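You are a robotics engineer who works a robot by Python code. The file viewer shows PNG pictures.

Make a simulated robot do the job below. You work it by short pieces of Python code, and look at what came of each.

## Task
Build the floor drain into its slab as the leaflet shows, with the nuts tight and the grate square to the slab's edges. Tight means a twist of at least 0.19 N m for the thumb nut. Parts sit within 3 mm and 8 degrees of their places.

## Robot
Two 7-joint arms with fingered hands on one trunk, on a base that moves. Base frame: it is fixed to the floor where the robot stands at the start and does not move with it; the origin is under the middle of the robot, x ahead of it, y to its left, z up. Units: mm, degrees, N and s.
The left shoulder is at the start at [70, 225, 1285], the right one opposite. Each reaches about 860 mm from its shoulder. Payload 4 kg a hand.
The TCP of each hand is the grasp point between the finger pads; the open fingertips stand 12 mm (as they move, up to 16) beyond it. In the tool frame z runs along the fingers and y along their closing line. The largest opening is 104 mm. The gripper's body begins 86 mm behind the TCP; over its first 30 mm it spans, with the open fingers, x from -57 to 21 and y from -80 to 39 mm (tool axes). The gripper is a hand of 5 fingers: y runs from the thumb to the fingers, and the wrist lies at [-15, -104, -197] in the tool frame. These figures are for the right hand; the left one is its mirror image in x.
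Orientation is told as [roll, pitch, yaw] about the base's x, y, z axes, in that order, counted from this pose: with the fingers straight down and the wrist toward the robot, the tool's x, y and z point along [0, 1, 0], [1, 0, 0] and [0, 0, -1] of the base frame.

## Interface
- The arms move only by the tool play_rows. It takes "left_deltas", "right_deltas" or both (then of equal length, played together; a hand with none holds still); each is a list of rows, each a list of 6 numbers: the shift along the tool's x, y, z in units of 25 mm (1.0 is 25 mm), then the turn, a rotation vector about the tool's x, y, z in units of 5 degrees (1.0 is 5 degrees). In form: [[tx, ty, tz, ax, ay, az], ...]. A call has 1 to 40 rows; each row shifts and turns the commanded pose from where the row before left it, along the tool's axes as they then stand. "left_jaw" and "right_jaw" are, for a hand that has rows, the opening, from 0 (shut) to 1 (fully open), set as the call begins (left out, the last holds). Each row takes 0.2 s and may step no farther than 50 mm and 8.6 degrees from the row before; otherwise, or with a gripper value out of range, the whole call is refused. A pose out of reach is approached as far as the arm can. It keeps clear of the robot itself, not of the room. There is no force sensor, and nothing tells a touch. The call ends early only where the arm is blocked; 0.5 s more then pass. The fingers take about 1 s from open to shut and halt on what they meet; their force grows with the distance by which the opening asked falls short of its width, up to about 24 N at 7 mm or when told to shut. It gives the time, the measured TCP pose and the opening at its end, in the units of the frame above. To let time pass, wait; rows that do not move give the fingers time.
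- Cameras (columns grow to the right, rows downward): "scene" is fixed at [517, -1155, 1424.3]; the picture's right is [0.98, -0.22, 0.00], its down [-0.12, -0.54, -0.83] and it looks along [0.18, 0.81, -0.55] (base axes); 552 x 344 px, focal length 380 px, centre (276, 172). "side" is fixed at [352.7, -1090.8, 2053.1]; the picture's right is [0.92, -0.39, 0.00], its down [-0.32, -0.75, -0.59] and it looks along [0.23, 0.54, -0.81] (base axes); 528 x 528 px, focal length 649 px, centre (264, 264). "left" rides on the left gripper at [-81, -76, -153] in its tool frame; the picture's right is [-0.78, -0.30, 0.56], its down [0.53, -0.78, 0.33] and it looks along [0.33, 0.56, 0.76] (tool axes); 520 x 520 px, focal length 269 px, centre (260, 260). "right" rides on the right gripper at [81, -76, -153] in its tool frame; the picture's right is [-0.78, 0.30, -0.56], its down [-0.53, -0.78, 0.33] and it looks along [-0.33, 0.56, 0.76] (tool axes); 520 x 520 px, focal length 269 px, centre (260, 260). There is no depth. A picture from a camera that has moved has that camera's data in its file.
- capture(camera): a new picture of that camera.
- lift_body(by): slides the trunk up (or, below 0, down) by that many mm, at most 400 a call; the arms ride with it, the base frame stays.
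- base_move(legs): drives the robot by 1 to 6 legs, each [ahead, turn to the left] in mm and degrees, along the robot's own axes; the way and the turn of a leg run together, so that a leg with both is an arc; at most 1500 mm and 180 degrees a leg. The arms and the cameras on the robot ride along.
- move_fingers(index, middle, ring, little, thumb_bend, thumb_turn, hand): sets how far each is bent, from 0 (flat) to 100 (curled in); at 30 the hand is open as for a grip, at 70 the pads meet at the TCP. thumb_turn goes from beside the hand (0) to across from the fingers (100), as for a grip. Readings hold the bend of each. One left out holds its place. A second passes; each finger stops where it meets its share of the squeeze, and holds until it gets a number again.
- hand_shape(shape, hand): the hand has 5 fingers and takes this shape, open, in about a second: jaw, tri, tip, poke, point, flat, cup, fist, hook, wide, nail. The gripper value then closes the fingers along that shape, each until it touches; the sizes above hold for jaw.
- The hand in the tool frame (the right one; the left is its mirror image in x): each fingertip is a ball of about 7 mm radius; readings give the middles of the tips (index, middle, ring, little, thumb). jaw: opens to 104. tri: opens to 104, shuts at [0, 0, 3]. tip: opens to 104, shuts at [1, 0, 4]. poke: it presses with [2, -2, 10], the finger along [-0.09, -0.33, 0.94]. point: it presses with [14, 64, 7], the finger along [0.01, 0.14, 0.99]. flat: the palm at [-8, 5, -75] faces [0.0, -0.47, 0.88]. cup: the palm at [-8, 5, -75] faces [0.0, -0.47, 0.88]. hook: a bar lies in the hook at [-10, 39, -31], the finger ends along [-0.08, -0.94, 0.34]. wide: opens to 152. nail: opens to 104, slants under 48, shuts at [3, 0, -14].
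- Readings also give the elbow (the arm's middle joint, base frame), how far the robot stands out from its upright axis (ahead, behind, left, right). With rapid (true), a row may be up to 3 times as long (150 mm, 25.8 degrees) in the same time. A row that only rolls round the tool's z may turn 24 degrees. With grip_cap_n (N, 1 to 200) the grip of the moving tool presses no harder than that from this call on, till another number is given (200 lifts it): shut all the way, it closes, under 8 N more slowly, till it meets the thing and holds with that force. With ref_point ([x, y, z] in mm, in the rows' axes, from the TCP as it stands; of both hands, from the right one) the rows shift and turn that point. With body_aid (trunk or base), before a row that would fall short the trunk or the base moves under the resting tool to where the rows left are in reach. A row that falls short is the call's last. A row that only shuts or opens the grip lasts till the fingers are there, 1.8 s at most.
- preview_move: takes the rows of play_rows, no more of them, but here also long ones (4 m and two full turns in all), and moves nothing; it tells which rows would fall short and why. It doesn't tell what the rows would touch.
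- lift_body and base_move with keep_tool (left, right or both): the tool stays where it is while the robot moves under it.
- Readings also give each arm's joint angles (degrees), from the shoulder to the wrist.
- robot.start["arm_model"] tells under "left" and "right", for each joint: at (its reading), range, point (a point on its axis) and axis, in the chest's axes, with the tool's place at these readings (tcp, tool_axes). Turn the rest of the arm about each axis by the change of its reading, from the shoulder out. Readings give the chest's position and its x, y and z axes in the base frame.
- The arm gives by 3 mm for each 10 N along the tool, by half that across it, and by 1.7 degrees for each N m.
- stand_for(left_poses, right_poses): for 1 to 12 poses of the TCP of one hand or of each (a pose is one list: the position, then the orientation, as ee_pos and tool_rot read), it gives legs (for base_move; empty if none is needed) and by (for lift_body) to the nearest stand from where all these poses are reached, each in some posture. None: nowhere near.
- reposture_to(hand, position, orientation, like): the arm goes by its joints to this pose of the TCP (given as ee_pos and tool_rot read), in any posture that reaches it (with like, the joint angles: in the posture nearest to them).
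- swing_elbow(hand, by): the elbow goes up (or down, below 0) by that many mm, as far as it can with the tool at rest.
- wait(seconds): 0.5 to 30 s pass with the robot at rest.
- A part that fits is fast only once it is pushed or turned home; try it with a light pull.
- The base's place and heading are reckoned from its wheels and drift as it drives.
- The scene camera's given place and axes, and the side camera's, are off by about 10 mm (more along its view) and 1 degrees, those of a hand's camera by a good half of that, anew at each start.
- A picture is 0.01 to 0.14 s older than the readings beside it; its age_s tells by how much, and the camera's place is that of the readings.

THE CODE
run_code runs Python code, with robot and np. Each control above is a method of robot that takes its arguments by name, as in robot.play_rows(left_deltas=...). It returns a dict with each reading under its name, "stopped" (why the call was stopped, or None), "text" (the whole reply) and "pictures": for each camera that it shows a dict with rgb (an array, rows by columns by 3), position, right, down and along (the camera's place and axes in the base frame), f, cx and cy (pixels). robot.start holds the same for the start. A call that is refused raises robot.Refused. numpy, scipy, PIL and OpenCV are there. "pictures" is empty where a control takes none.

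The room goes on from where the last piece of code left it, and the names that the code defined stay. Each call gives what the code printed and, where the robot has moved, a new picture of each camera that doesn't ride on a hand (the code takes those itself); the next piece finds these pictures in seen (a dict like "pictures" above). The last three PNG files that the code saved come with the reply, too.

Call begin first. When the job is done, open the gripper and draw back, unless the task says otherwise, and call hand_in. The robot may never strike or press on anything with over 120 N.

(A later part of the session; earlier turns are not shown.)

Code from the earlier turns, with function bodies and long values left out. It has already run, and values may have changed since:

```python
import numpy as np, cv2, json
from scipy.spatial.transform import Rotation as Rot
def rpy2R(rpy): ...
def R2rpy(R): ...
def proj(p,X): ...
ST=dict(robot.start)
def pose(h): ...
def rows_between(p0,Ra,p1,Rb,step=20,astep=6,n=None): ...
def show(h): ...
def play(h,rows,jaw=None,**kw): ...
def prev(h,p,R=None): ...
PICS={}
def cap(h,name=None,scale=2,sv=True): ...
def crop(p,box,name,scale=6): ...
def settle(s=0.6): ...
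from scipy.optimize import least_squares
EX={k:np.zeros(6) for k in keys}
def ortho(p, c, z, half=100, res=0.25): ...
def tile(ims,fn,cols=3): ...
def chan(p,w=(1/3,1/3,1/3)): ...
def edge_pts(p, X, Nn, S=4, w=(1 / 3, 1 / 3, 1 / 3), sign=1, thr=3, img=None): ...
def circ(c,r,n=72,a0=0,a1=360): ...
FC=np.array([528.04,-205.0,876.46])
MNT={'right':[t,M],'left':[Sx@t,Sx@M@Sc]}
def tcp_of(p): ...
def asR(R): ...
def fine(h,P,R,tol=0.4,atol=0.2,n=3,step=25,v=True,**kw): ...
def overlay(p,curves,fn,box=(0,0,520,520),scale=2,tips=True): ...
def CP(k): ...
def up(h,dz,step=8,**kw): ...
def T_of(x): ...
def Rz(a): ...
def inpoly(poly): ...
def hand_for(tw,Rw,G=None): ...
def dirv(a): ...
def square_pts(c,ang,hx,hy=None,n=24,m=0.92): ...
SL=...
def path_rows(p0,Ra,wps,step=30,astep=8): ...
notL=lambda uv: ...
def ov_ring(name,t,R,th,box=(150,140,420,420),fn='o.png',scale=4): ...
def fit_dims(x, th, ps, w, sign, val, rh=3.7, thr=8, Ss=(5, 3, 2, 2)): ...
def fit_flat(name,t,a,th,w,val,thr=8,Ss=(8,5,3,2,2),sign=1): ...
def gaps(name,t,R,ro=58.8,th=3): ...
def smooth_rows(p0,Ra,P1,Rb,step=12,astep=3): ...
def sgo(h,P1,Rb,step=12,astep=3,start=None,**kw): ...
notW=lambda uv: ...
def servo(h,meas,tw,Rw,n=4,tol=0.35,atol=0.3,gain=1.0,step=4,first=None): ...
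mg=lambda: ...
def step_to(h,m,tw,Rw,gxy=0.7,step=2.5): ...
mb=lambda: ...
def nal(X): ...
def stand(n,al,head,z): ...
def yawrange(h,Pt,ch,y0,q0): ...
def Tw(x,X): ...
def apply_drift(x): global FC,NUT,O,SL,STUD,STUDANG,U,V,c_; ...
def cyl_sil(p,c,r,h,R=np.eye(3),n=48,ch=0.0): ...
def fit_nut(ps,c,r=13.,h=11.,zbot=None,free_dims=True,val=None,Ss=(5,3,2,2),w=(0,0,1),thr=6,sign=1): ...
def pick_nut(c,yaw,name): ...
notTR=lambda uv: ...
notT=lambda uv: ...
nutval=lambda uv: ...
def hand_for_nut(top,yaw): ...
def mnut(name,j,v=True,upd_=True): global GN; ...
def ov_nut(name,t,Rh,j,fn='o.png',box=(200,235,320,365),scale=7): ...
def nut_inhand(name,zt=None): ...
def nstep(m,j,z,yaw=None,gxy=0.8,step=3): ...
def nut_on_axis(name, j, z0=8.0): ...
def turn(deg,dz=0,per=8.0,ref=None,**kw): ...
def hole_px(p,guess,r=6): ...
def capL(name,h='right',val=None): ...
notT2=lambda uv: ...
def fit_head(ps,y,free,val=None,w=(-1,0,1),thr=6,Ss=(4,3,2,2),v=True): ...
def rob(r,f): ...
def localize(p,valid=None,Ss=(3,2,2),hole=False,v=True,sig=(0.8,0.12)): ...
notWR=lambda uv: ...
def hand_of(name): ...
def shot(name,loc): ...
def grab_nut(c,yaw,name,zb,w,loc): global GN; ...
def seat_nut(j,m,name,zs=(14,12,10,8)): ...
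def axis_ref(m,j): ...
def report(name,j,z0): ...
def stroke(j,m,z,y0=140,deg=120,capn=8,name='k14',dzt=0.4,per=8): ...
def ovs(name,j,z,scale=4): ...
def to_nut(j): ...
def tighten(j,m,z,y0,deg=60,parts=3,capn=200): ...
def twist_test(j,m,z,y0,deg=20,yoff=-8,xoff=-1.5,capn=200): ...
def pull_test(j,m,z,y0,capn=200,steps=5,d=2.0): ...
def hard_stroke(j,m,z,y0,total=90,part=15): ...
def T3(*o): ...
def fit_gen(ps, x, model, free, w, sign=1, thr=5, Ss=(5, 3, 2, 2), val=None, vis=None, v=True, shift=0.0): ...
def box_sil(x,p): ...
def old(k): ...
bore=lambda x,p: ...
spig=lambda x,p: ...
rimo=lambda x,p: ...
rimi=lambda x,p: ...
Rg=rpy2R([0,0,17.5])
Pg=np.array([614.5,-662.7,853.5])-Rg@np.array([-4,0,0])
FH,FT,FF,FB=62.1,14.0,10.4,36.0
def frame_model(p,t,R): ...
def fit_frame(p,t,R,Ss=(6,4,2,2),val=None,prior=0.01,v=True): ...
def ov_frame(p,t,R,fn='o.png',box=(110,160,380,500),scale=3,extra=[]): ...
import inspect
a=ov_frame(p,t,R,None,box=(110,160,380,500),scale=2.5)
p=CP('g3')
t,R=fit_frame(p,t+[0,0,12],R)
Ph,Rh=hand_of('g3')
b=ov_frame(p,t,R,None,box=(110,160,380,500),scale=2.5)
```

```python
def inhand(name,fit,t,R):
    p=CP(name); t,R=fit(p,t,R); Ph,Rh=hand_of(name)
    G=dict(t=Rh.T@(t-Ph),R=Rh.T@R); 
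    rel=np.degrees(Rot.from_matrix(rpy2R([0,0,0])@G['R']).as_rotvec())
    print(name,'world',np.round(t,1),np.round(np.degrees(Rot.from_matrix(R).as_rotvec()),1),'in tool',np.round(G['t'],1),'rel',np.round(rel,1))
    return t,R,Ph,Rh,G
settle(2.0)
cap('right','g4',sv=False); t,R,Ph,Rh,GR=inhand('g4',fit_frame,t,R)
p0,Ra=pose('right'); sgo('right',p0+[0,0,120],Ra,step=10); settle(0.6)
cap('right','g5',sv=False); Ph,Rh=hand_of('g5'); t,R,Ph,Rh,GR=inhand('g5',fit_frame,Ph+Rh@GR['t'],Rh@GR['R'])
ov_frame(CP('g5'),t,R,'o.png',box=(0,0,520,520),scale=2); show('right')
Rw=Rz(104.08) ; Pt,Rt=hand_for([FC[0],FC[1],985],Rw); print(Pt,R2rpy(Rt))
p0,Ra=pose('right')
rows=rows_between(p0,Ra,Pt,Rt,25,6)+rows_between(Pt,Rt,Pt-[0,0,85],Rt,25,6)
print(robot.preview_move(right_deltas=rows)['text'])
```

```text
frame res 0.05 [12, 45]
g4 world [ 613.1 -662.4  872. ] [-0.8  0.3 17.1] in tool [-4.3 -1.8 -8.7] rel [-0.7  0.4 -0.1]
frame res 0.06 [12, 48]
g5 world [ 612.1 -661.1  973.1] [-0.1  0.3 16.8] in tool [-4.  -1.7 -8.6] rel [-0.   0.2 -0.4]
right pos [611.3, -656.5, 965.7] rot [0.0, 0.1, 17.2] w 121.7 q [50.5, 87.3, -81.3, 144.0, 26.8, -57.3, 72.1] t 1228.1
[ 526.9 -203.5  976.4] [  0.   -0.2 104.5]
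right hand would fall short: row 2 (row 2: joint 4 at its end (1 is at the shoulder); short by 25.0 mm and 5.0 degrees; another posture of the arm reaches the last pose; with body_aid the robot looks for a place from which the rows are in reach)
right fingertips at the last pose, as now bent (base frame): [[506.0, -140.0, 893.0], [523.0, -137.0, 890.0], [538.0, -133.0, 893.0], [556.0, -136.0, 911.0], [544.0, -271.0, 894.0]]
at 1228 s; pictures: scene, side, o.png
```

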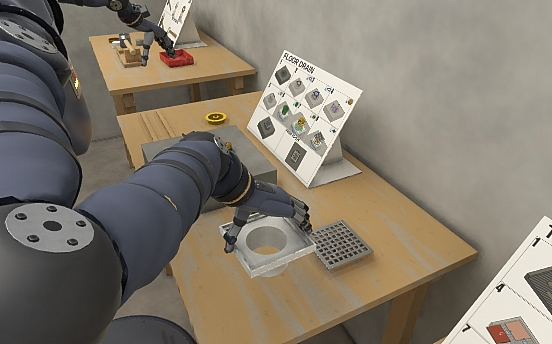

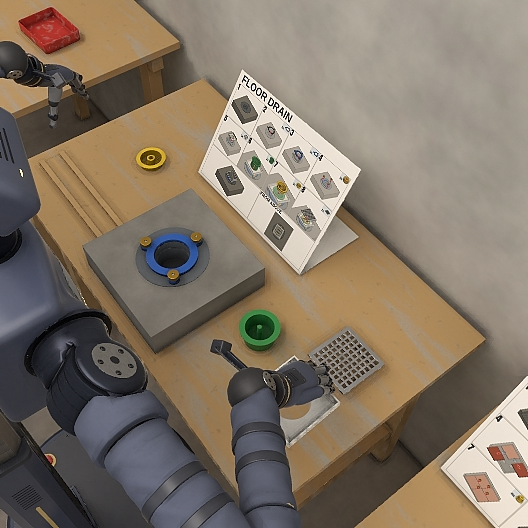

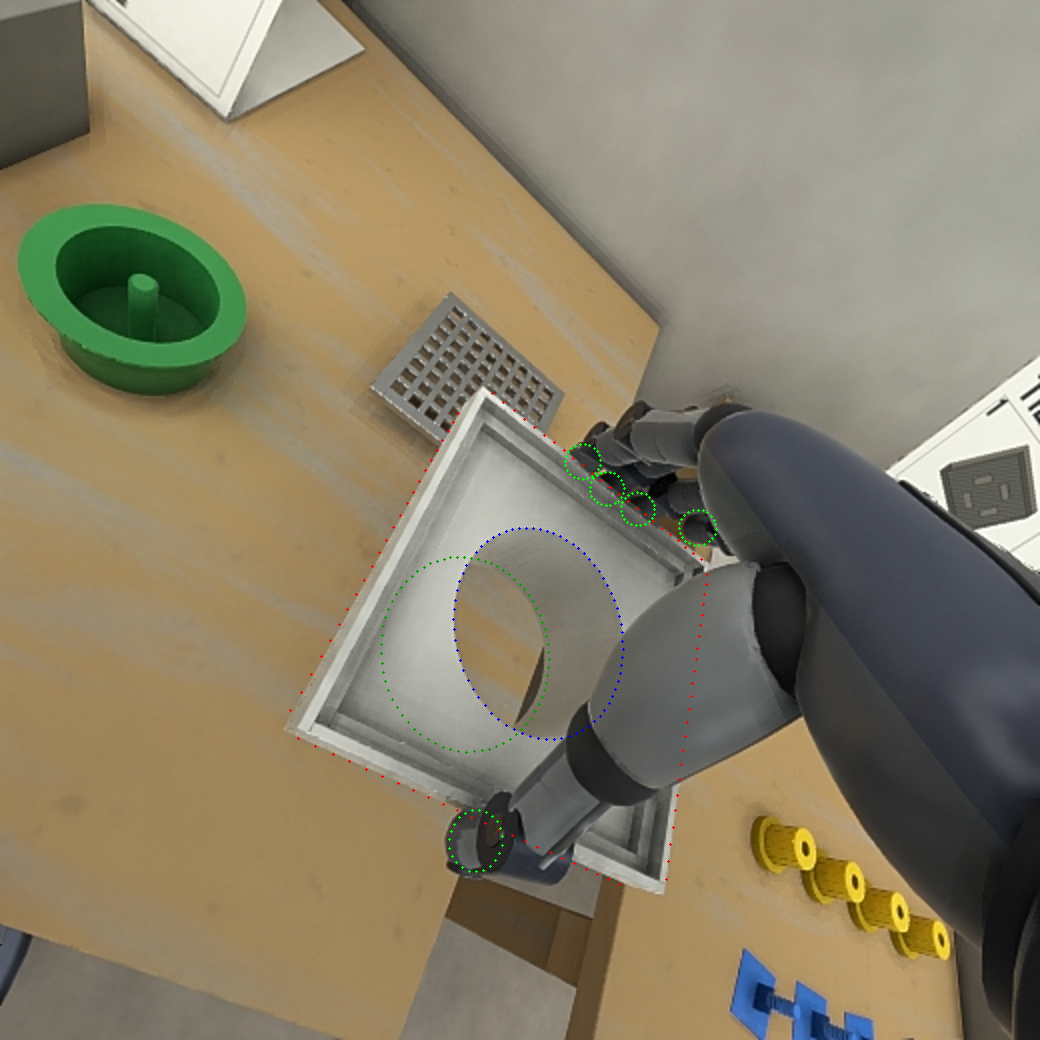

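```python
p0,Ra=pose('right')
print(ST['chest position'],ST['trunk travel left (down, up)'])
for mid,ym in (([630,-620,966],45),([640,-560,970],55),([630,-640,964],35)):
    Rm=rpy2R([0,0,ym])
    rows=rows_between(p0,Ra,mid,Rm,25,6)+rows_between(np.array(mid,float),Rm,Pt,Rt,25,6)+rows_between(Pt,Rt,Pt-[0,0,85],Rt,25,6)
    print(len(rows),robot.preview_move(right_deltas=rows)['text'])
```

```text
[191.7, -464.2, 1278.1] [-774.0, 166.0]
27 every row is in reach
right fingertips at the last pose, as now bent (base frame): [[506.0, -140.0, 893.0], [523.0, -137.0, 890.0], [538.0, -133.0, 893.0], [555.0, -136.0, 911.0], [544.0, -271.0, 894.0]]
26 every row is in reach
right fingertips at the last pose, as now bent (base frame): [[506.0, -141.0, 893.0], [522.0, -137.0, 890.0], [538.0, -133.0, 892.0], [555.0, -136.0, 910.0], [544.0, -271.0, 893.0]]
25 every row is in reach
right fingertips at the last pose, as now bent (base frame): [[506.0, -141.0, 893.0], [523.0, -138.0, 889.0], [538.0, -134.0, 892.0], [555.0, -136.0, 910.0], [544.0, -271.0, 893.0]]
at 1228 s; pictures: scene, side
```

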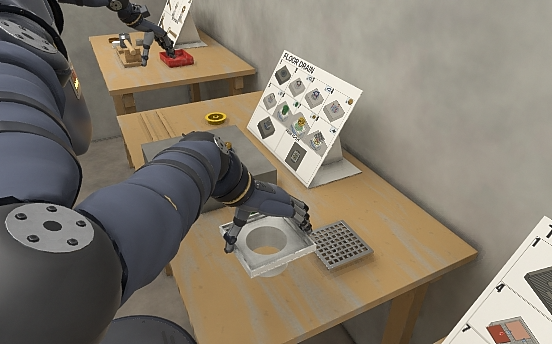

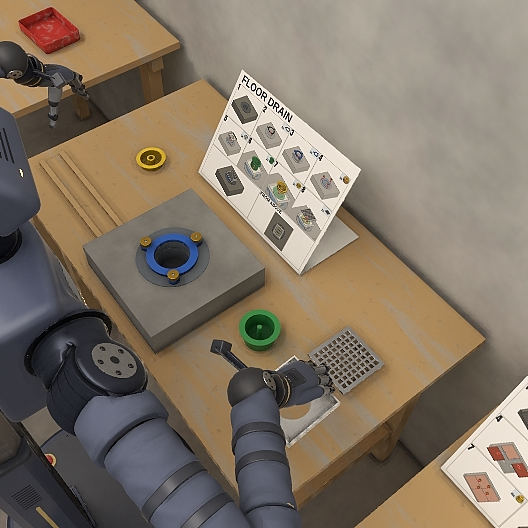

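```python
Rm=rpy2R([0,0,45])
r=sgo('right',[630,-620,968],Rm,step=10,astep=2.5); print(r['stopped']); show('right')
r=sgo('right',Pt,Rt,step=16,astep=3); print(r['stopped']); settle(0.7); show('right')
def measF(name=None,sv=False):
    global t,R,GR,NF
    NF+=1; name=name or 'F%d'%NF
    cap('right',name,sv=False)
    Ph,Rh=tcp_of(PICS[name]); 
    return name
NF=0
cap('right','g6',sv=False); Ph,Rh=hand_of('g6'); t,R,Ph,Rh,GR=inhand('g6',fit_frame,Ph+Rh@GR['t'],Rh@GR['R'])
ov_frame(CP('g6'),t,R,'o.png',box=(0,0,520,520),scale=2,extra=[(circ(FC,83.94,120)[0],(255,255,0)),(square_pts(SL[:3],*SL[3:],n=30)[0],(0,255,255)),(circ(FC,40.34,60)[0],(255,0,255))])
```

```text
None
right pos [628.4, -620.7, 966.8] rot [0.0, 0.3, 44.8] w 121.7 q [54.3, 83.5, -78.7, 135.6, 49.9, -43.3, 33.3] t 1231.8
None
right pos [526.0, -202.5, 975.6] rot [0.1, -0.3, 104.7] w 121.2 q [69.6, 5.6, -87.0, 96.1, 71.3, -55.7, -2.1] t 1241.6
frame res 0.05 [7, 48]
g6 world [ 529.5 -204.5  984. ] [  0.2   0.3 104.5] in tool [-4.2 -1.4 -8. ] rel [ 0.2  0.3 -0.1]
at 1242 s; pictures: scene, side, o.png
```

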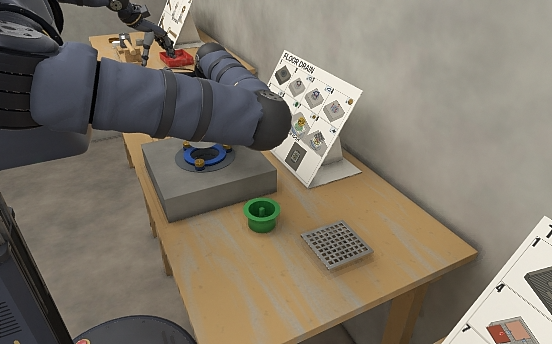

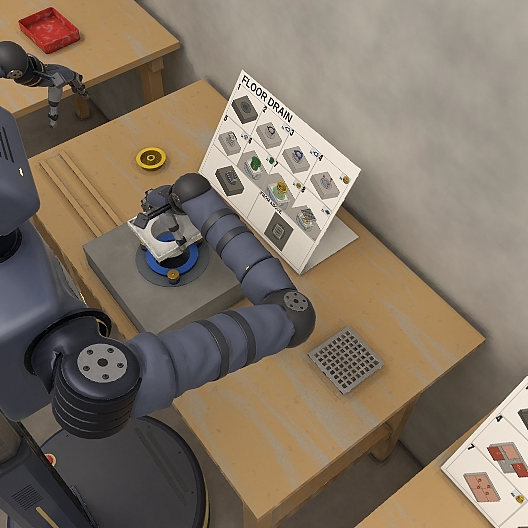

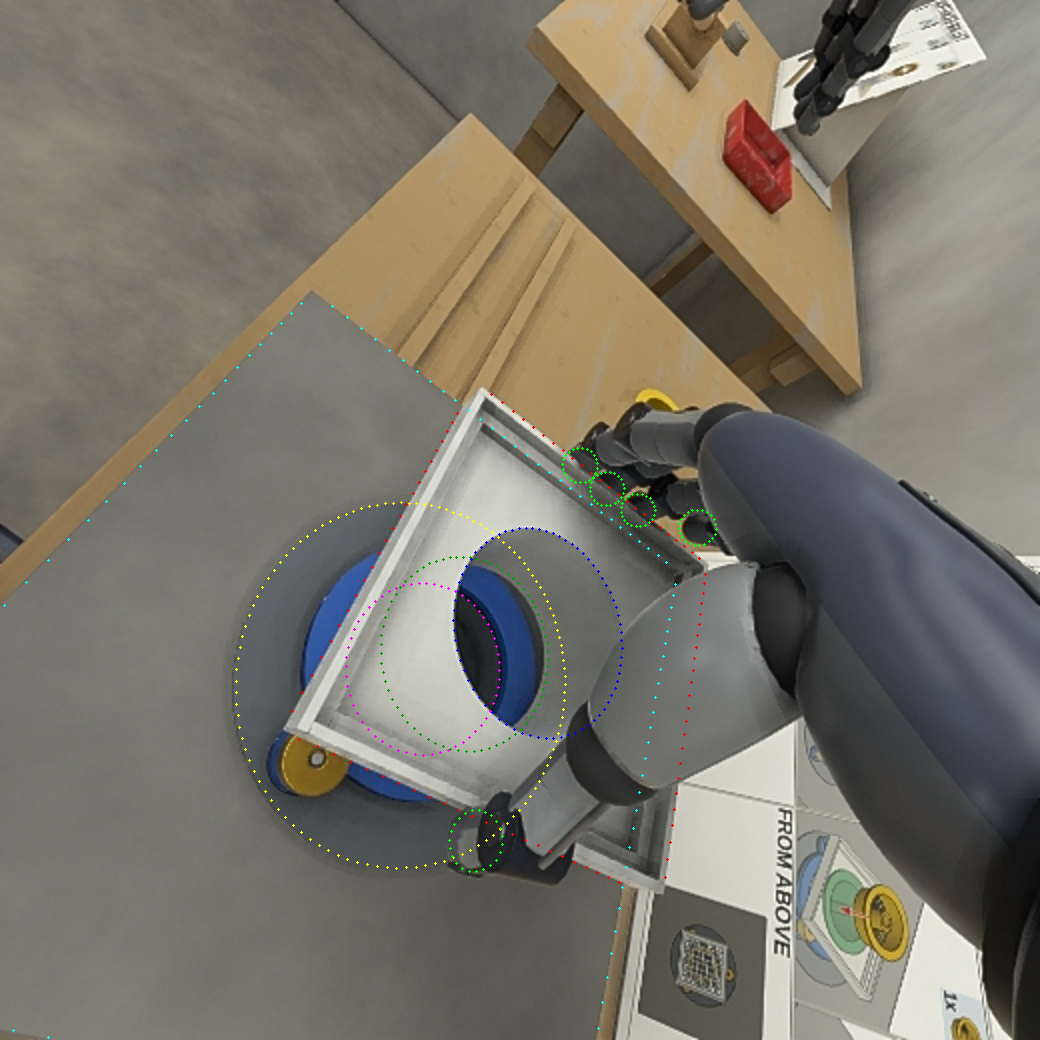

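```python
FBOT=[36.0,62.2]
def fit_frame2(p,t,R,Ss=(4,2,2),val=None,prior=0.01,v=True,freeb=False):
    val=val or notWR; t=np.array(t,float); R=R.copy(); im=chan(p); imc=chan(p,(1,0,-1)); rb=FBOT[0]
    for S in Ss:
        X,N,Xb,Nb=frame_model(p,t,R); pp=dict(p,axis=R[:,2]); E=[]
        far=((t+X@R.T-p['position'])*(N@R.T)).sum(1)>0
        Xt,Nt=square_pts([0,0,0],0,FH,n=24)
        for Xl,Nl in((X[far],N[far]),(Xb,Nb),(X[~far],N[~far])):
            i,uv,n=edge_pts(pp,t+Xl@R.T,Nl@R.T,S=S,img=im,sign=-1,thr=6); k=val(uv) if len(uv) else np.zeros(0,bool); E.append((Xl[i][k],uv[k],n[k]))
        E=E[:2]
        # lower bore edge
        Xl,Nl=circ([0,0,-FBOT[1]],rb,120); Nl=-Nl
        poly=proj(p,t+circ([0,0,-FF],FB-3,40)[0]@R.T)
        i,uv,n=edge_pts(pp,t+Xl@R.T,Nl@R.T,S=S,img=imc,sign=0,thr=3); k=val(uv)&inpoly(uv,poly) if len(uv) else np.zeros(0,bool)
        Xc,Nc,uvc,nc=Xl[i][k],Nl[i][k],uv[k],n[k]
        Xa=np.vstack([e[0] for e in E]);uv=np.vstack([e[1] for e in E]);n=np.vstack([e[2] for e in E])
        def f(y):
            dt,dR=T_of(y[:6]); db=y[6] if freeb else 0
            return np.r_[rob(((proj(p,t+dt+Xa@(dR@R).T)-uv)*n).sum(1),0.3 if S<4 else 1),rob(((proj(p,t+dt+(Xc-Nc*db)@(dR@R).T)-uvc)*nc).sum(1),0.3 if S<4 else 1),y*prior]
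        s=least_squares(f,np.zeros(7)); dt,dR=T_of(s.x[:6]); t=t+dt; R=dR@R
        if freeb: rb+=s.x[6]
    if v: print('frame res',round(np.median(np.abs(s.fun[:-7])),2),[len(e[0]) for e in E],len(Xc),'rb',round(rb,2))
    return t,R
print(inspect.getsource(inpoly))
for k in ['g0','g1','g2']:
    tt,RR=fit_frame(CP(k),[613.5,-662.3,863],Rz(17.3),v=False)
    inhand(k,lambda p,t,R: fit_frame2(p,t,R,freeb=True),tt,RR)
pl=cap('left','l0')
```

```text
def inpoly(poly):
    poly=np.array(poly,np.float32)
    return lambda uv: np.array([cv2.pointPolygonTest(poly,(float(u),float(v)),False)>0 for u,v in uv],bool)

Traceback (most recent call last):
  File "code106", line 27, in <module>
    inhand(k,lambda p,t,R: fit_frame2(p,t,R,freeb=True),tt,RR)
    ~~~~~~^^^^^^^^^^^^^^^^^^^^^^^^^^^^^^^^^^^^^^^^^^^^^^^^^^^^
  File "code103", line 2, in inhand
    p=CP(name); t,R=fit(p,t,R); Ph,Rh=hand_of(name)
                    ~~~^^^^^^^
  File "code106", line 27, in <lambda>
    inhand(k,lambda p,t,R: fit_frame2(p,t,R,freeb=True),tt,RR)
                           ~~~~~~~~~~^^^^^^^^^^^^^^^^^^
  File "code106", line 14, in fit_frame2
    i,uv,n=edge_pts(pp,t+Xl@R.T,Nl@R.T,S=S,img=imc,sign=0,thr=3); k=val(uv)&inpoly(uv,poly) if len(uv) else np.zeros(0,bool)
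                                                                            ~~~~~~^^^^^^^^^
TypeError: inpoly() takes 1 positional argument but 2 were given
at 1242 s; pictures: none, as the robot has not moved
```

```python
src=inspect.getsource(fit_frame2).replace('inpoly(uv,poly)','inpoly(poly)(uv)'); exec(src)
for k in ['g0','g1','g2']:
    tt,RR=fit_frame(CP(k),[613.5,-662.3,863],Rz(17.3),v=False)
    inhand(k,lambda p,t,R: fit_frame2(p,t,R,freeb=True),tt,RR)
pl=cap('left','l0')
```

```text
frame res 0.08 [25, 72] 45 rb 36.12
g0 world [ 613.9 -662.3  862.8] [-0.  -0.2 17.5] in tool [-3.7  1.7 31. ] rel [-0.  -0.3 -0.2]
frame res 0.08 [13, 50] 42 rb 36.38
g1 world [ 613.6 -662.3  862.2] [ 0.1 -0.1 17.6] in tool [-2.2 -1.4 -8.9] rel [ 0.1 -0.1  0.5]
frame res 0.09 [12, 47] 42 rb 36.27
g2 world [ 612.8 -662.7  863.1] [ 0.  -0.2 17.3] in tool [-4.5 -1.4 -8.7] rel [-0.1 -0.3  0.2]
at 1242 s; pictures: l0.png
```

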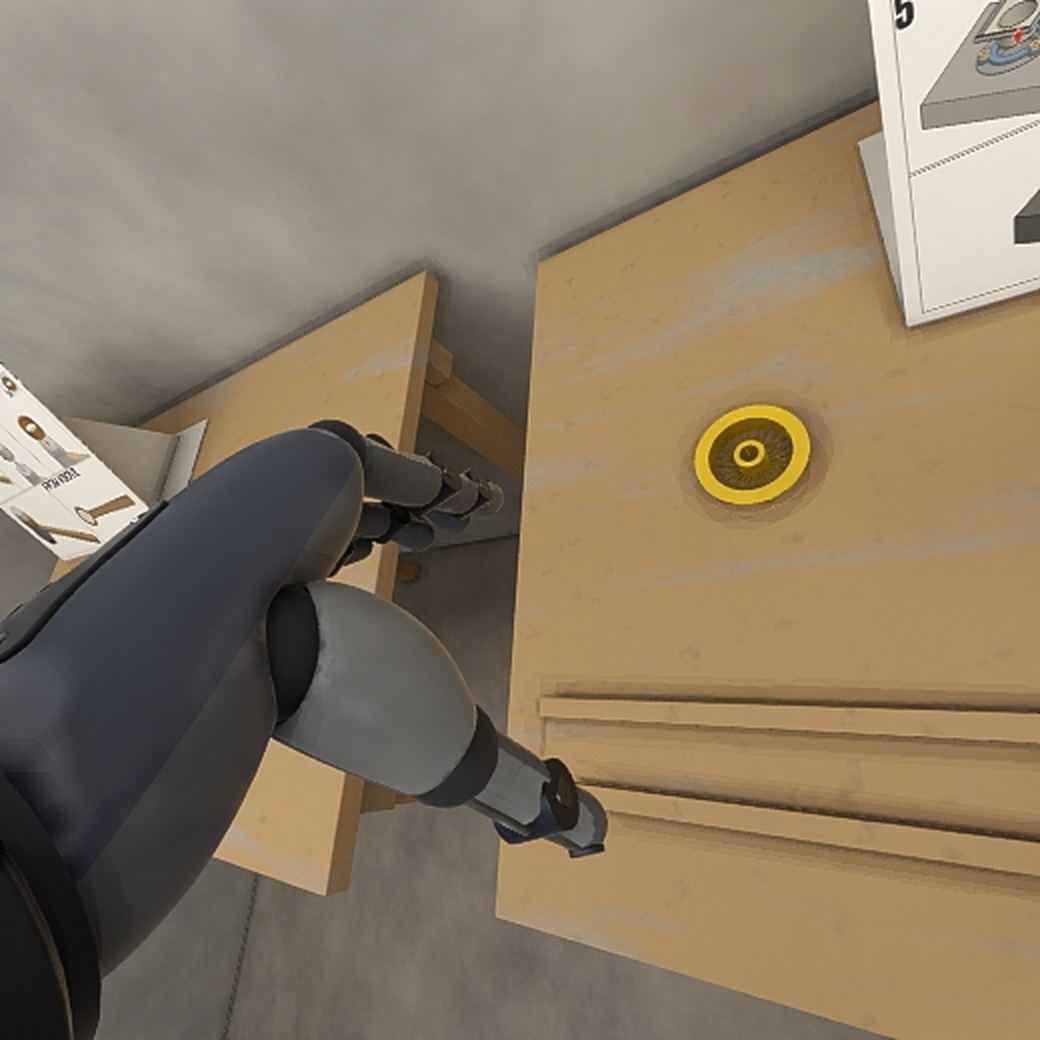

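```python
FBOT[0]=36.25
def maskF(p,t,R):
    X=np.vstack([square_pts([0,0,z],0,FH+3,n=2)[0] for z in (2,-16)]+[np.array([[sx*(FH+3),sy*(FH+3),z] for sx in(-1,1) for sy in(-1,1) for z in(2,-16)]),circ([0,0,-63],42,24)[0]])
    hull=cv2.convexHull(proj(p,t+X@R.T).astype(np.float32))[:,0]
    ip=inpoly(hull); return lambda uv: notWR(uv)&~ip(uv)
def measF():
    global NF,GR,lastF
    NF+=1; name='F%d'%NF; cap('right',name,sv=False); EX.pop(name,None)
    Ph,Rh=hand_of(name); p=CP(name); t,R=Ph+Rh@GR['t'],Rh@GR['R']
    EX[name]=localize(PICS[name],valid=maskF(p,t,R),v=True)
    Ph,Rh=hand_of(name); p=CP(name); t,R=fit_frame2(p,Ph+Rh@GR['t'],Rh@GR['R'],v=False)
    GR=dict(t=Rh.T@(t-Ph),R=Rh.T@R); b=t+R@[0,0,-62.2]
    print(name,'top-FC',np.round(t-[FC[0],FC[1],0],2),'bot',np.round(b-[FC[0],FC[1],0],2),'tilt',np.round(np.degrees(Rot.from_matrix(R@Rw.T).as_rotvec()),2),'in tool',np.round(GR['t'],1),np.round(np.degrees(Rot.from_matrix(rpy2R([0,0,0])@GR['R']).as_rotvec()),1),'hand z',round(Ph[2],1))
    lastF=(name,t,R); return t,R,Ph,Rh
def ovF(fn='o.png',box=(0,100,420,520),scale=2.5):
    name,t,R=lastF
    return ov_frame(CP(name),t,R,fn,box=box,scale=scale,extra=[(circ(FC,83.94,120)[0],(255,255,0)),(square_pts(SL[:3],*SL[3:],n=30)[0],(0,255,255))])
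m=measF()
step_to('right',m,[FC[0],FC[1],963],Rw,gxy=0.9,step=5)
m=servo('right',measF,[FC[0],FC[1],960],Rw,n=3)
ovF();
```

```text
loc [0.32, -0.07, 1.36, 0.01, 0.02, -0.03] 0.06 [36, 35, 0]
F1 top-FC [ -2.8  -4.8 991.5] bot [ -5.2  -7.9 929.4] tilt [-2.8  2.3  4.6] in tool [ -1.2  -6.3 -16.3] [2.9 2.5 4.1] hand z 975.2
 loc [0.4, -0.39, 0.25, -0.0, 0.02, -0.08] 0.07 [38, 27, 0]
F2 top-FC [  2.4   4.6 956.1] bot [  4.    7.9 894. ] tilt [ 3.  -1.4 -4. ] in tool [-4.4 -1.2 -7.7] [ 0.5 -0.3 -0.5] hand z 948.2
 loc [-0.22, -0.23, 0.32, -0.12, -0.01, -0.02] 0.08 [33, 32, 0]
F3 top-FC [  0.6  -0.1 960.3] bot [  1.1   0.1 898.1] tilt [ 0.2 -0.4  0.1] in tool [-4.2 -1.2 -7.7] [ 0.  -0.1 -0.3] hand z 952.7
 loc [-0.13, -0.78, -0.16, 0.02, 0.01, 0.02] 0.07 [33, 32, 0]
F4 top-FC [ -0.4   0.3 959.7] bot [ -0.   -0.1 897.5] tilt [-0.4 -0.3 -0.1] in tool [-4.2 -1.2 -7.7] [ 0.  -0.1 -0.4] hand z 952.0
 loc [0.18, -0.96, 0.65, 0.0, 0.03, -0.01] 0.07 [33, 31, 0]
F5 top-FC [ -0.4  -0.1 960.3] bot [ -0.3  -0.1 898.1] tilt [-0.  -0.1  0.1] in tool [-4.2 -1.2 -7.7] [ 0.  -0.1 -0.3] hand z 952.6
at 1248 s; pictures: scene, side, o.png
```

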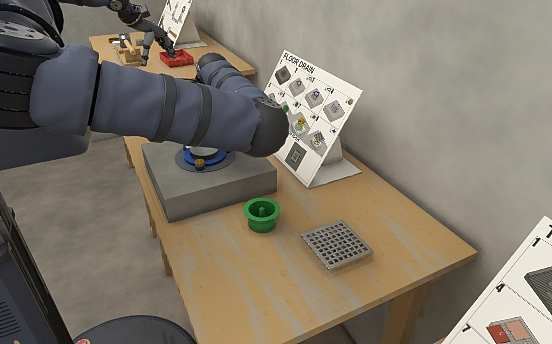

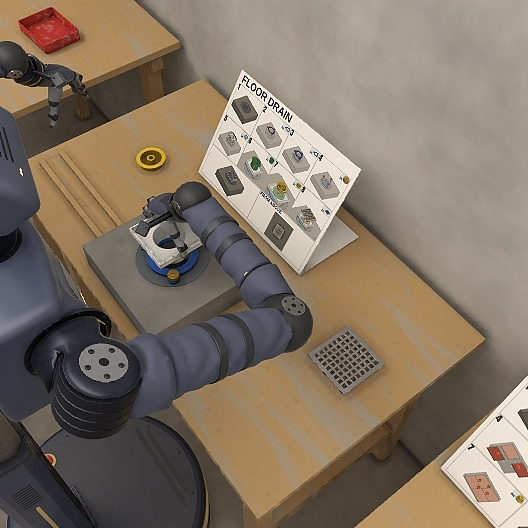

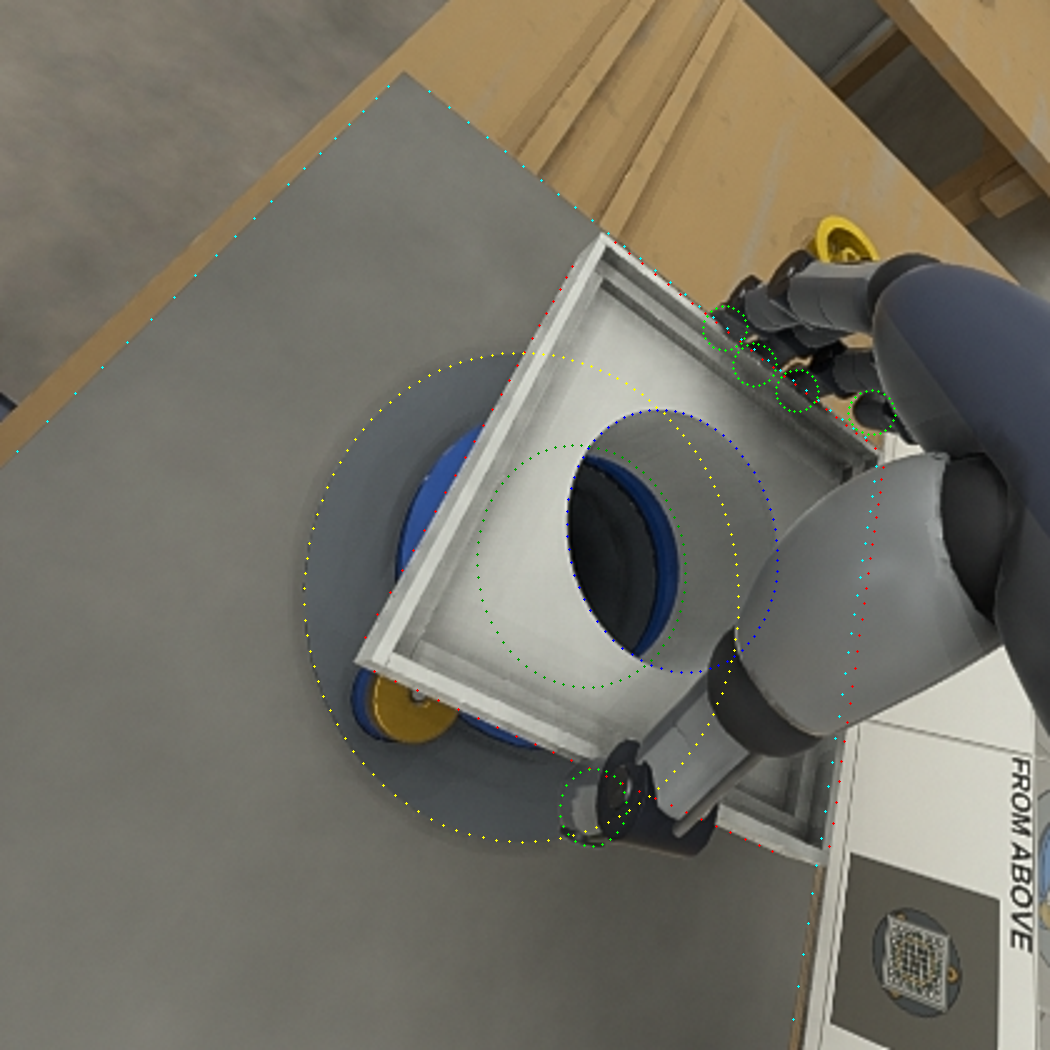

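```python
def descend(h,meas,m,zs,Rw,cxy,lim=1.2,alim=1.2,gxy=0.6):
    G0=dict(GR)
    for z in zs:
        step_to(h,m,[cxy[0],cxy[1],z],Rw,gxy=gxy); m=meas()
        d=np.linalg.norm(GR['t']-G0['t']); a=np.degrees(np.linalg.norm(Rot.from_matrix(GR['R']@G0['R'].T).as_rotvec()))
        if d>lim or a>alim: print('shift in hand',round(d,2),round(a,2)); break
    return m
m=descend('right',measF,m,[953,949,945,941,937,933],Rw,FC)
ovF();
```

```text
loc [-0.28, -0.8, 0.81, -0.02, -0.02, -0.02] 0.08 [35, 36, 0]
F6 top-FC [  0.9   0.6 952.5] bot [  0.6   0.5 890.3] tilt [-0.1  0.2  0.4] in tool [-4.1 -1.4 -8.1] [ 0.3 -0.1  0.1] hand z 944.4
 loc [0.04, 0.59, -1.13, -0.11, -0.0, -0.03] 0.06 [35, 36, 0]
F7 top-FC [  0.1   0.3 948.6] bot [  0.6   0.6 886.4] tilt [ 0.3 -0.5 -0.1] in tool [-4.2 -1.2 -7.8] [-0.5 -0.3 -0.4] hand z 940.8
 loc [0.14, 0.76, 1.91, -0.07, 0.02, -0.11] 0.05 [35, 36, 0]
F8 top-FC [ -0.1  -0.3 946.4] bot [ -0.4  -0.7 884.2] tilt [-0.4  0.2  0.4] in tool [-4.1 -1.4 -8.2] [0.4 0.1 0.1] hand z 938.2
 loc [-0.72, -0.7, 0.49, -0.03, -0.09, -0.04] 0.07 [35, 36, 0]
F9 top-FC [ -2.4  -0.4 941.5] bot [  1.9  -0.1 879.4] tilt [ 0.4 -3.9 -1.6] in tool [-2.8 -1.  -7.7] [-3.9  0.3 -1.5] hand z 933.8
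shift in hand 1.48 4.07
at 1254 s; pictures: scene, side, o.png
```

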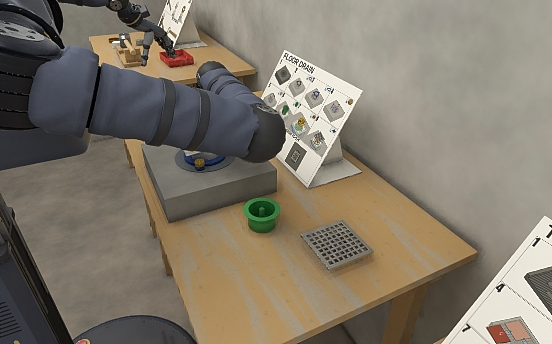

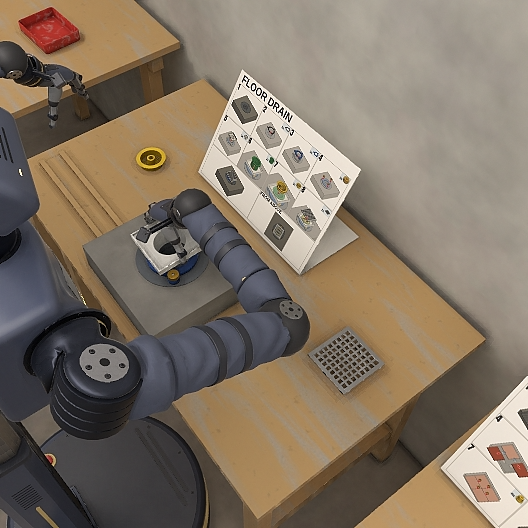

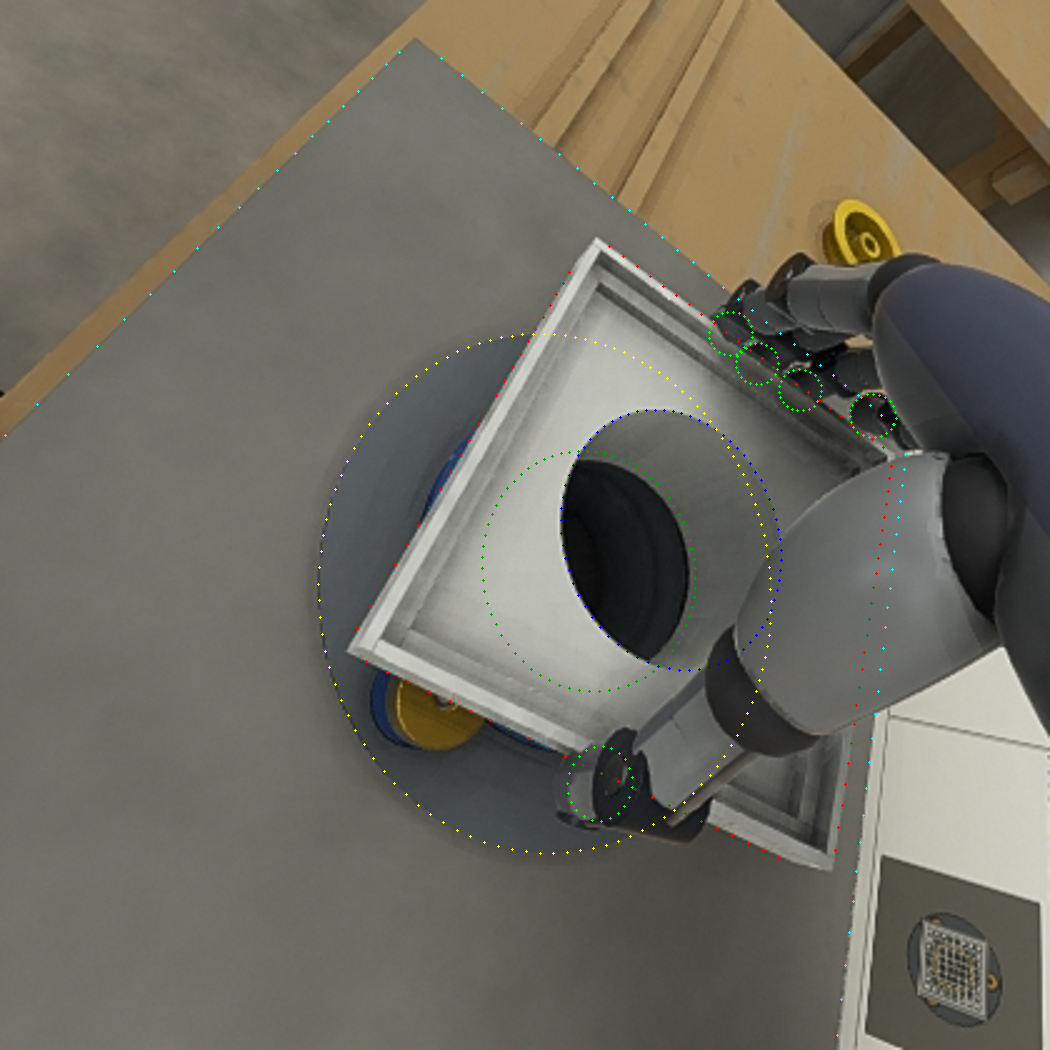

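```python
show('right'); print(ST['right_fingertips'], ST['right_bend'])
for k in ['F5','F6','F7','F8','F9']: print(k,PICS[k]['tips'][[0,1,2,4]].tolist())
ims=[overlay(CP(k),[],None,box=(190,230,330,440),scale=4,tips=False) for k in ['F6','F7','F8','F9']]
tile(ims,'o.png',4)
crop(seen['scene'],(160,120,250,190),'s.png',10)
print([k for k in PICS.keys()])
```

```text
right pos [525.3, -204.6, 934.6] rot [-0.2, 0.1, 103.9] w 119.7 q [65.9, 5.4, -89.6, 93.5, 67.7, -52.8, -3.1] t 1254.0
[[5.2, 66.5, -1.9], [-10.0, 66.4, 1.5], [-26.6, 64.9, -2.7], [-43.6, 58.7, -20.0], [1.0, -65.4, -2.3]] [27.0, 27.0, 26.0, 30.0, 7.0, 96.0]
F5 [[7.0, 67.3, -3.0], [-9.7, 65.5, 0.1], [-27.2, 65.6, -2.4], [0.7, -69.3, -4.1]]
F6 [[7.0, 67.3, -3.0], [-9.7, 65.5, 0.1], [-27.2, 65.6, -2.4], [0.7, -69.3, -4.1]]
F7 [[7.0, 67.3, -3.0], [-9.7, 65.5, 0.1], [-27.2, 65.6, -2.4], [0.7, -69.3, -4.1]]
F8 [[7.0, 67.3, -3.0], [-9.7, 65.5, 0.1], [-27.2, 65.6, -2.4], [0.7, -69.3, -4.1]]
F9 [[5.2, 66.5, -1.9], [-10.0, 66.4, 1.5], [-26.6, 64.9, -2.7], [1.0, -65.4, -2.3]]
['r1', 'r2', 'r3', 'r4', 'ra0', 'ra1', 'ra2', 'ra3', 'ra4', 'ra5', 'la0', 'la1', 'la2', 'la3', 'la4', 'la5', 'la6', 'la7', 'la8', 'L0', 'R0', 'w1', 'g1', 'g2', 'g3', 'g4', 'g5', 'g6', 'g7', 's0', 's_tri80', 's_tri60', 's_tri21', 's_tip21', 's_nail21', 'g8', 'g9', 'g10', 'g11', 'v1', 'h1', 'h2', 'h3', 'h4', 'h5', 'h6', 'h7', 'g12', 'g13', 'g14', 'g15', 'g16', 'g17', 'g18', 'g19', 'g20', 'b1', 'b2', 'b3', 'b4', 'b5', 'b6', 'b7', 'n1', 'n2', 'n3', 'n4', 'n5', 'n6', 'n7', 'n8', 'k1a', 'k1b', 'k1c', 'k1d', 'k2', 'k3', 'k4', 'k5', 'k6', 'k7', 'k8', 'k9', 'k10', 'k10u', 'k11', 'k12', 'k13', 'k14', 'k14e', 'q1', 'q2', 'q2u', 'q3', 'q4', 'q5', 'q6', 'q6u', 'q7', 'q8', 't0', 't1', 't2', 'f0', 'f1', 'f2', 'f3', 'f4', 'g0', 'l0', 'F1', 'F2', 'F3', 'F4', 'F5',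 'F6', 'F7', 'F8', 'F9']
at 1254 s; pictures: s.png
```

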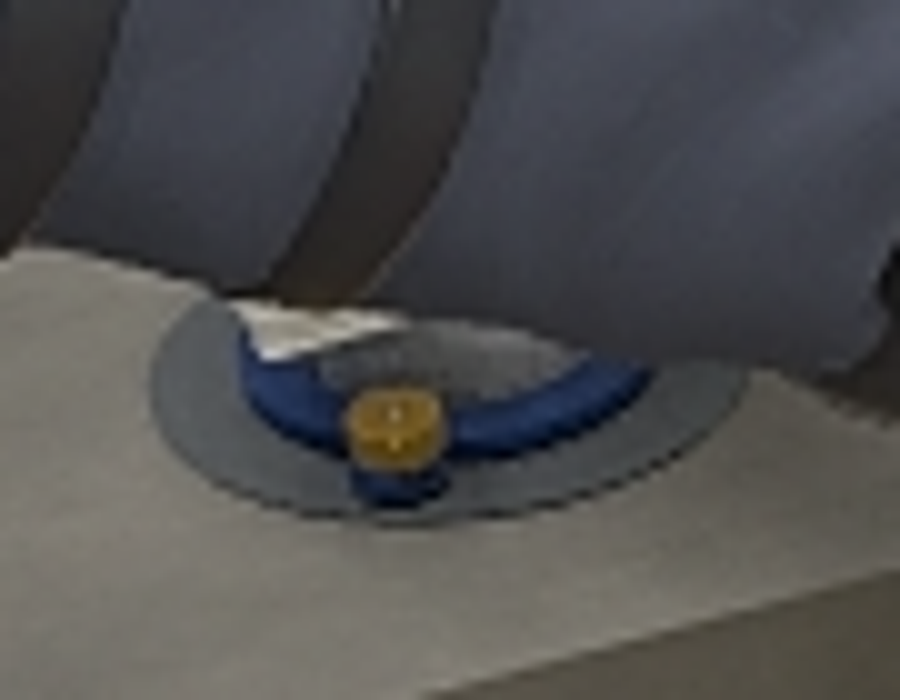

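View o.png

```text
The path o.png is not an absolute path, it should start with `/`. Maybe you meant /o.png?
```

```python
def bright(im,g=0.6): return (255*(im/255.)**g).astype(np.uint8)
ims=[bright(overlay(CP(k),[],None,box=(190,230,330,440),scale=3.4,tips=False)) for k in ['F6','F7','F8','F9']]
tile(ims,'o2.png',4)
```

```text
at 1254 s; pictures: o2.png
```

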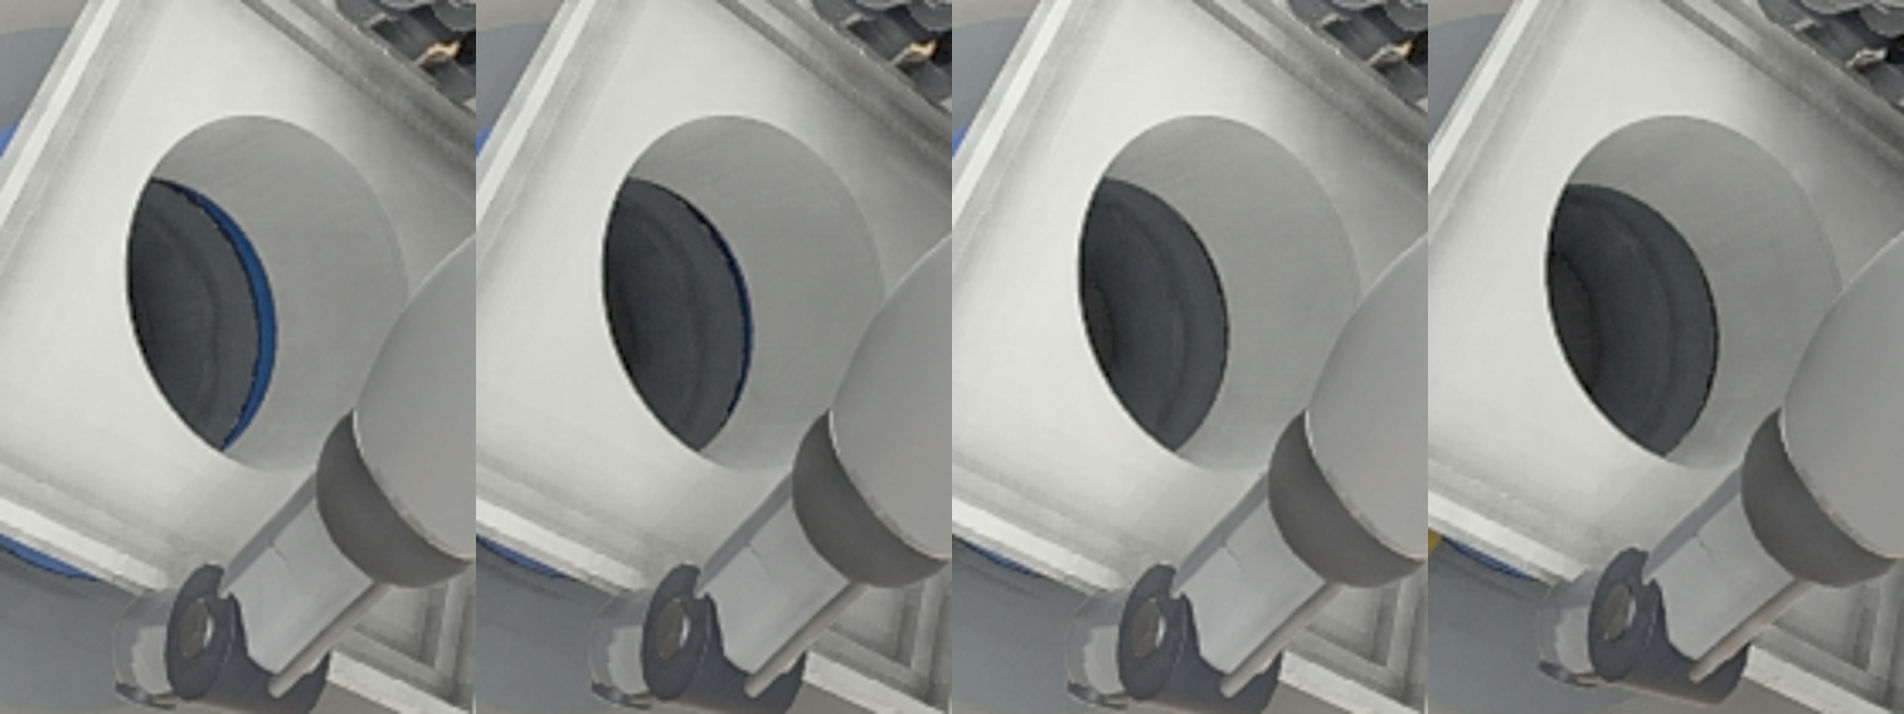

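```python
ims=[]
for k in ['t0','t1','t2','q8','f0','F2','F5']:
    p=CP(k); print(k,p['cam'],np.round(p['position']),k in EX)
    im=ortho(p,FC,884,half=60,res=0.25).astype(np.uint8); im=bright(im)
    cv2.circle(im,(240,240),int(40.34*4),(255,255,0),1)
    ims.append(im)
tile(ims,'o.png',4)
```

```text
t0 right [ 517. -384. 1042.] True
t1 right [ 427. -355. 1044.] True
t2 right [ 433. -352. 1043.] True
q8 right [ 371. -143. 1046.] True
f0 right [ 503. -546. 1107.] True
F2 right [ 455. -299. 1088.] True
F5 right [ 463. -301. 1100.] True
at 1254 s; pictures: o.png
```

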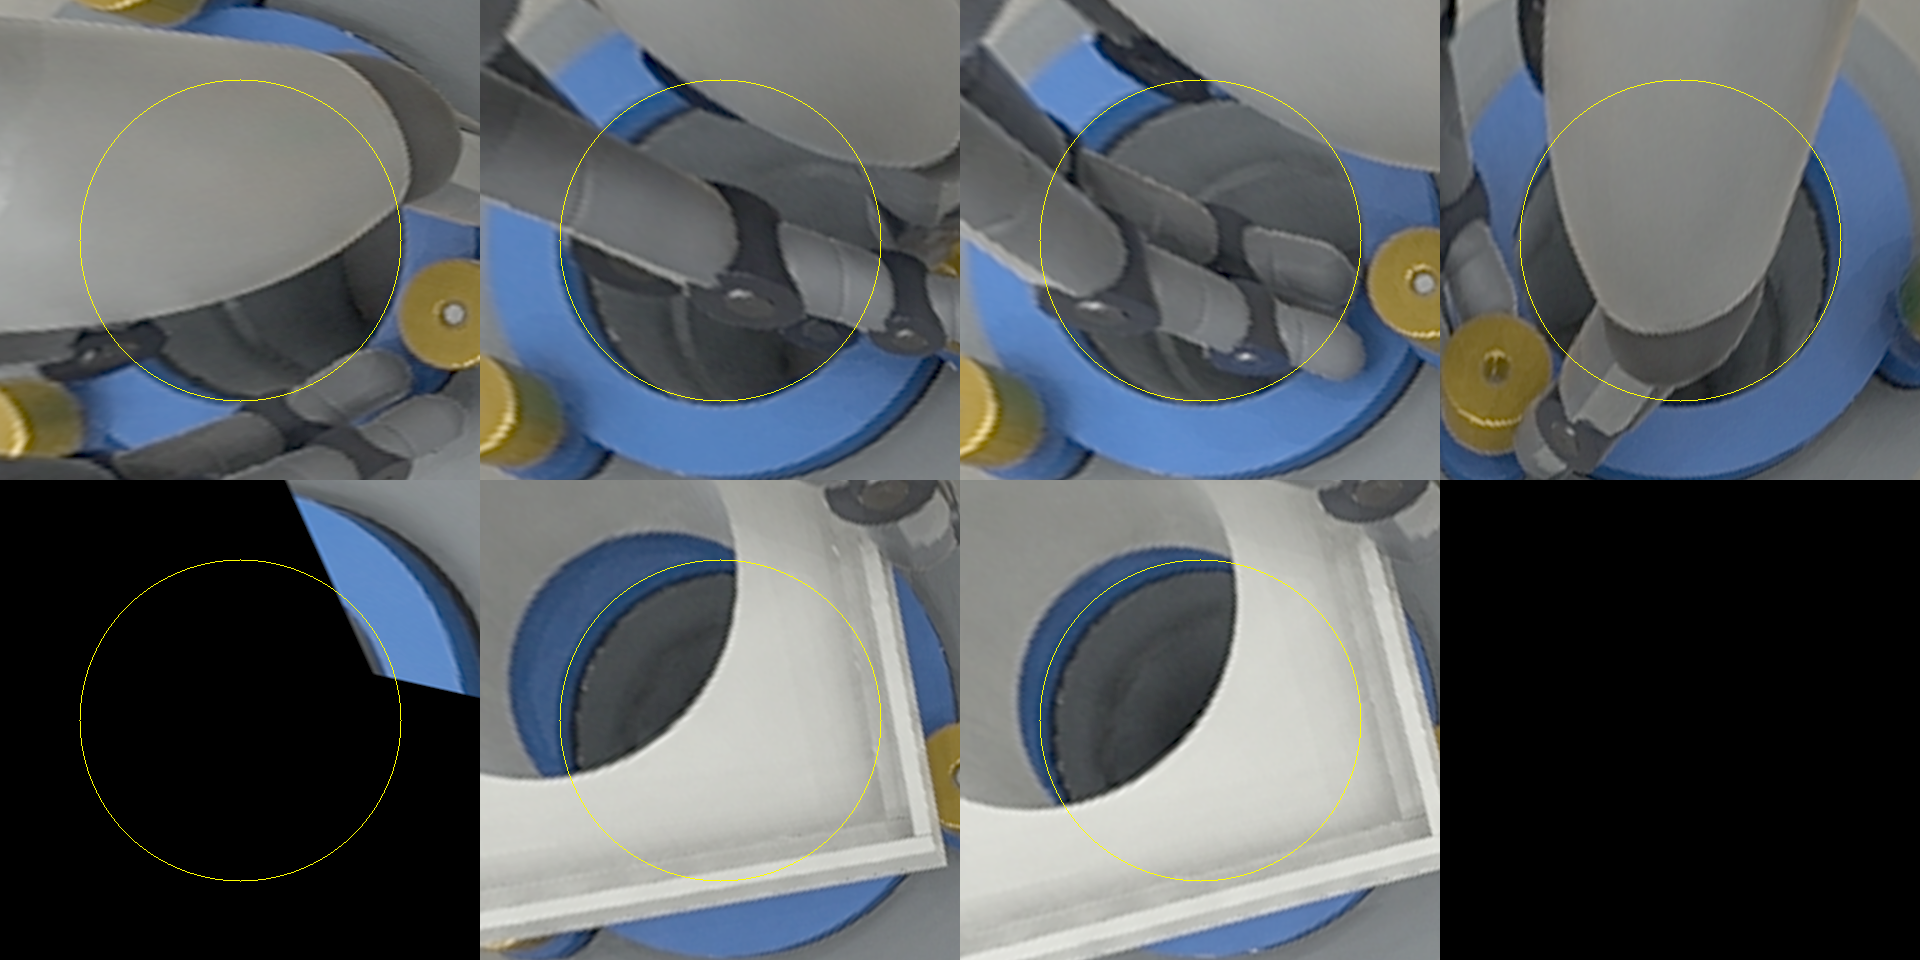

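```python
show('left')
for P_,y in (([480,40,915],-70),([500,30,915],-85),([450,50,915],-55)):
    Rl=rpy2R([0,0,y]); c=np.array(P_)+Rl@np.array([-81,-76,-153]); M=Rl@MNT['left'][1]
    q=dict(position=c,right=M[:,0],down=M[:,1],along=M[:,2],f=269,cx=260,cy=260)
    print(P_,y,np.round(c),proj(q,[[FC[0],FC[1],890]]),notW(proj(q,[[FC[0],FC[1],890]])))
    prev('left',P_,Rl)
```

```text
left pos [420.1, 169.7, 1042.1] rot [0.1, 0.2, 40.0] w 98.3 q [73.9, 112.6, -86.4, 117.2, 65.2, -47.6, 43.6] t 1254.0
[480, 40, 915] -70 [ 378.   84. 1068.] [[234.  123.7]] [ True]
every row is in reach
left fingertips at the last pose, as now bent (base frame): [[493.0, -14.0, 912.0], [510.0, -10.0, 911.0], [525.0, -6.0, 915.0], [539.0, 2.0, 934.0], [459.0, 98.0, 914.0]]
[500, 30, 915] -85 [ 413.   99. 1068.] [[209.  153.7]] [ True]
every row is in reach
left fingertips at the last pose, as now bent (base frame): [[498.0, -26.0, 913.0], [515.0, -26.0, 912.0], [531.0, -26.0, 916.0], [547.0, -22.0, 935.0], [494.0, 91.0, 915.0]]
[450, 50, 915] -55 [ 340.   66. 1068.] [[259.8  94.5]] [ True]
every row is in reach
left fingertips at the last pose, as now bent (base frame): [[477.0, 1.0, 912.0], [492.0, 9.0, 911.0], [505.0, 18.0, 915.0], [517.0, 29.0, 934.0], [415.0, 101.0, 914.0]]
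at 1254 s; pictures: scene, side
```

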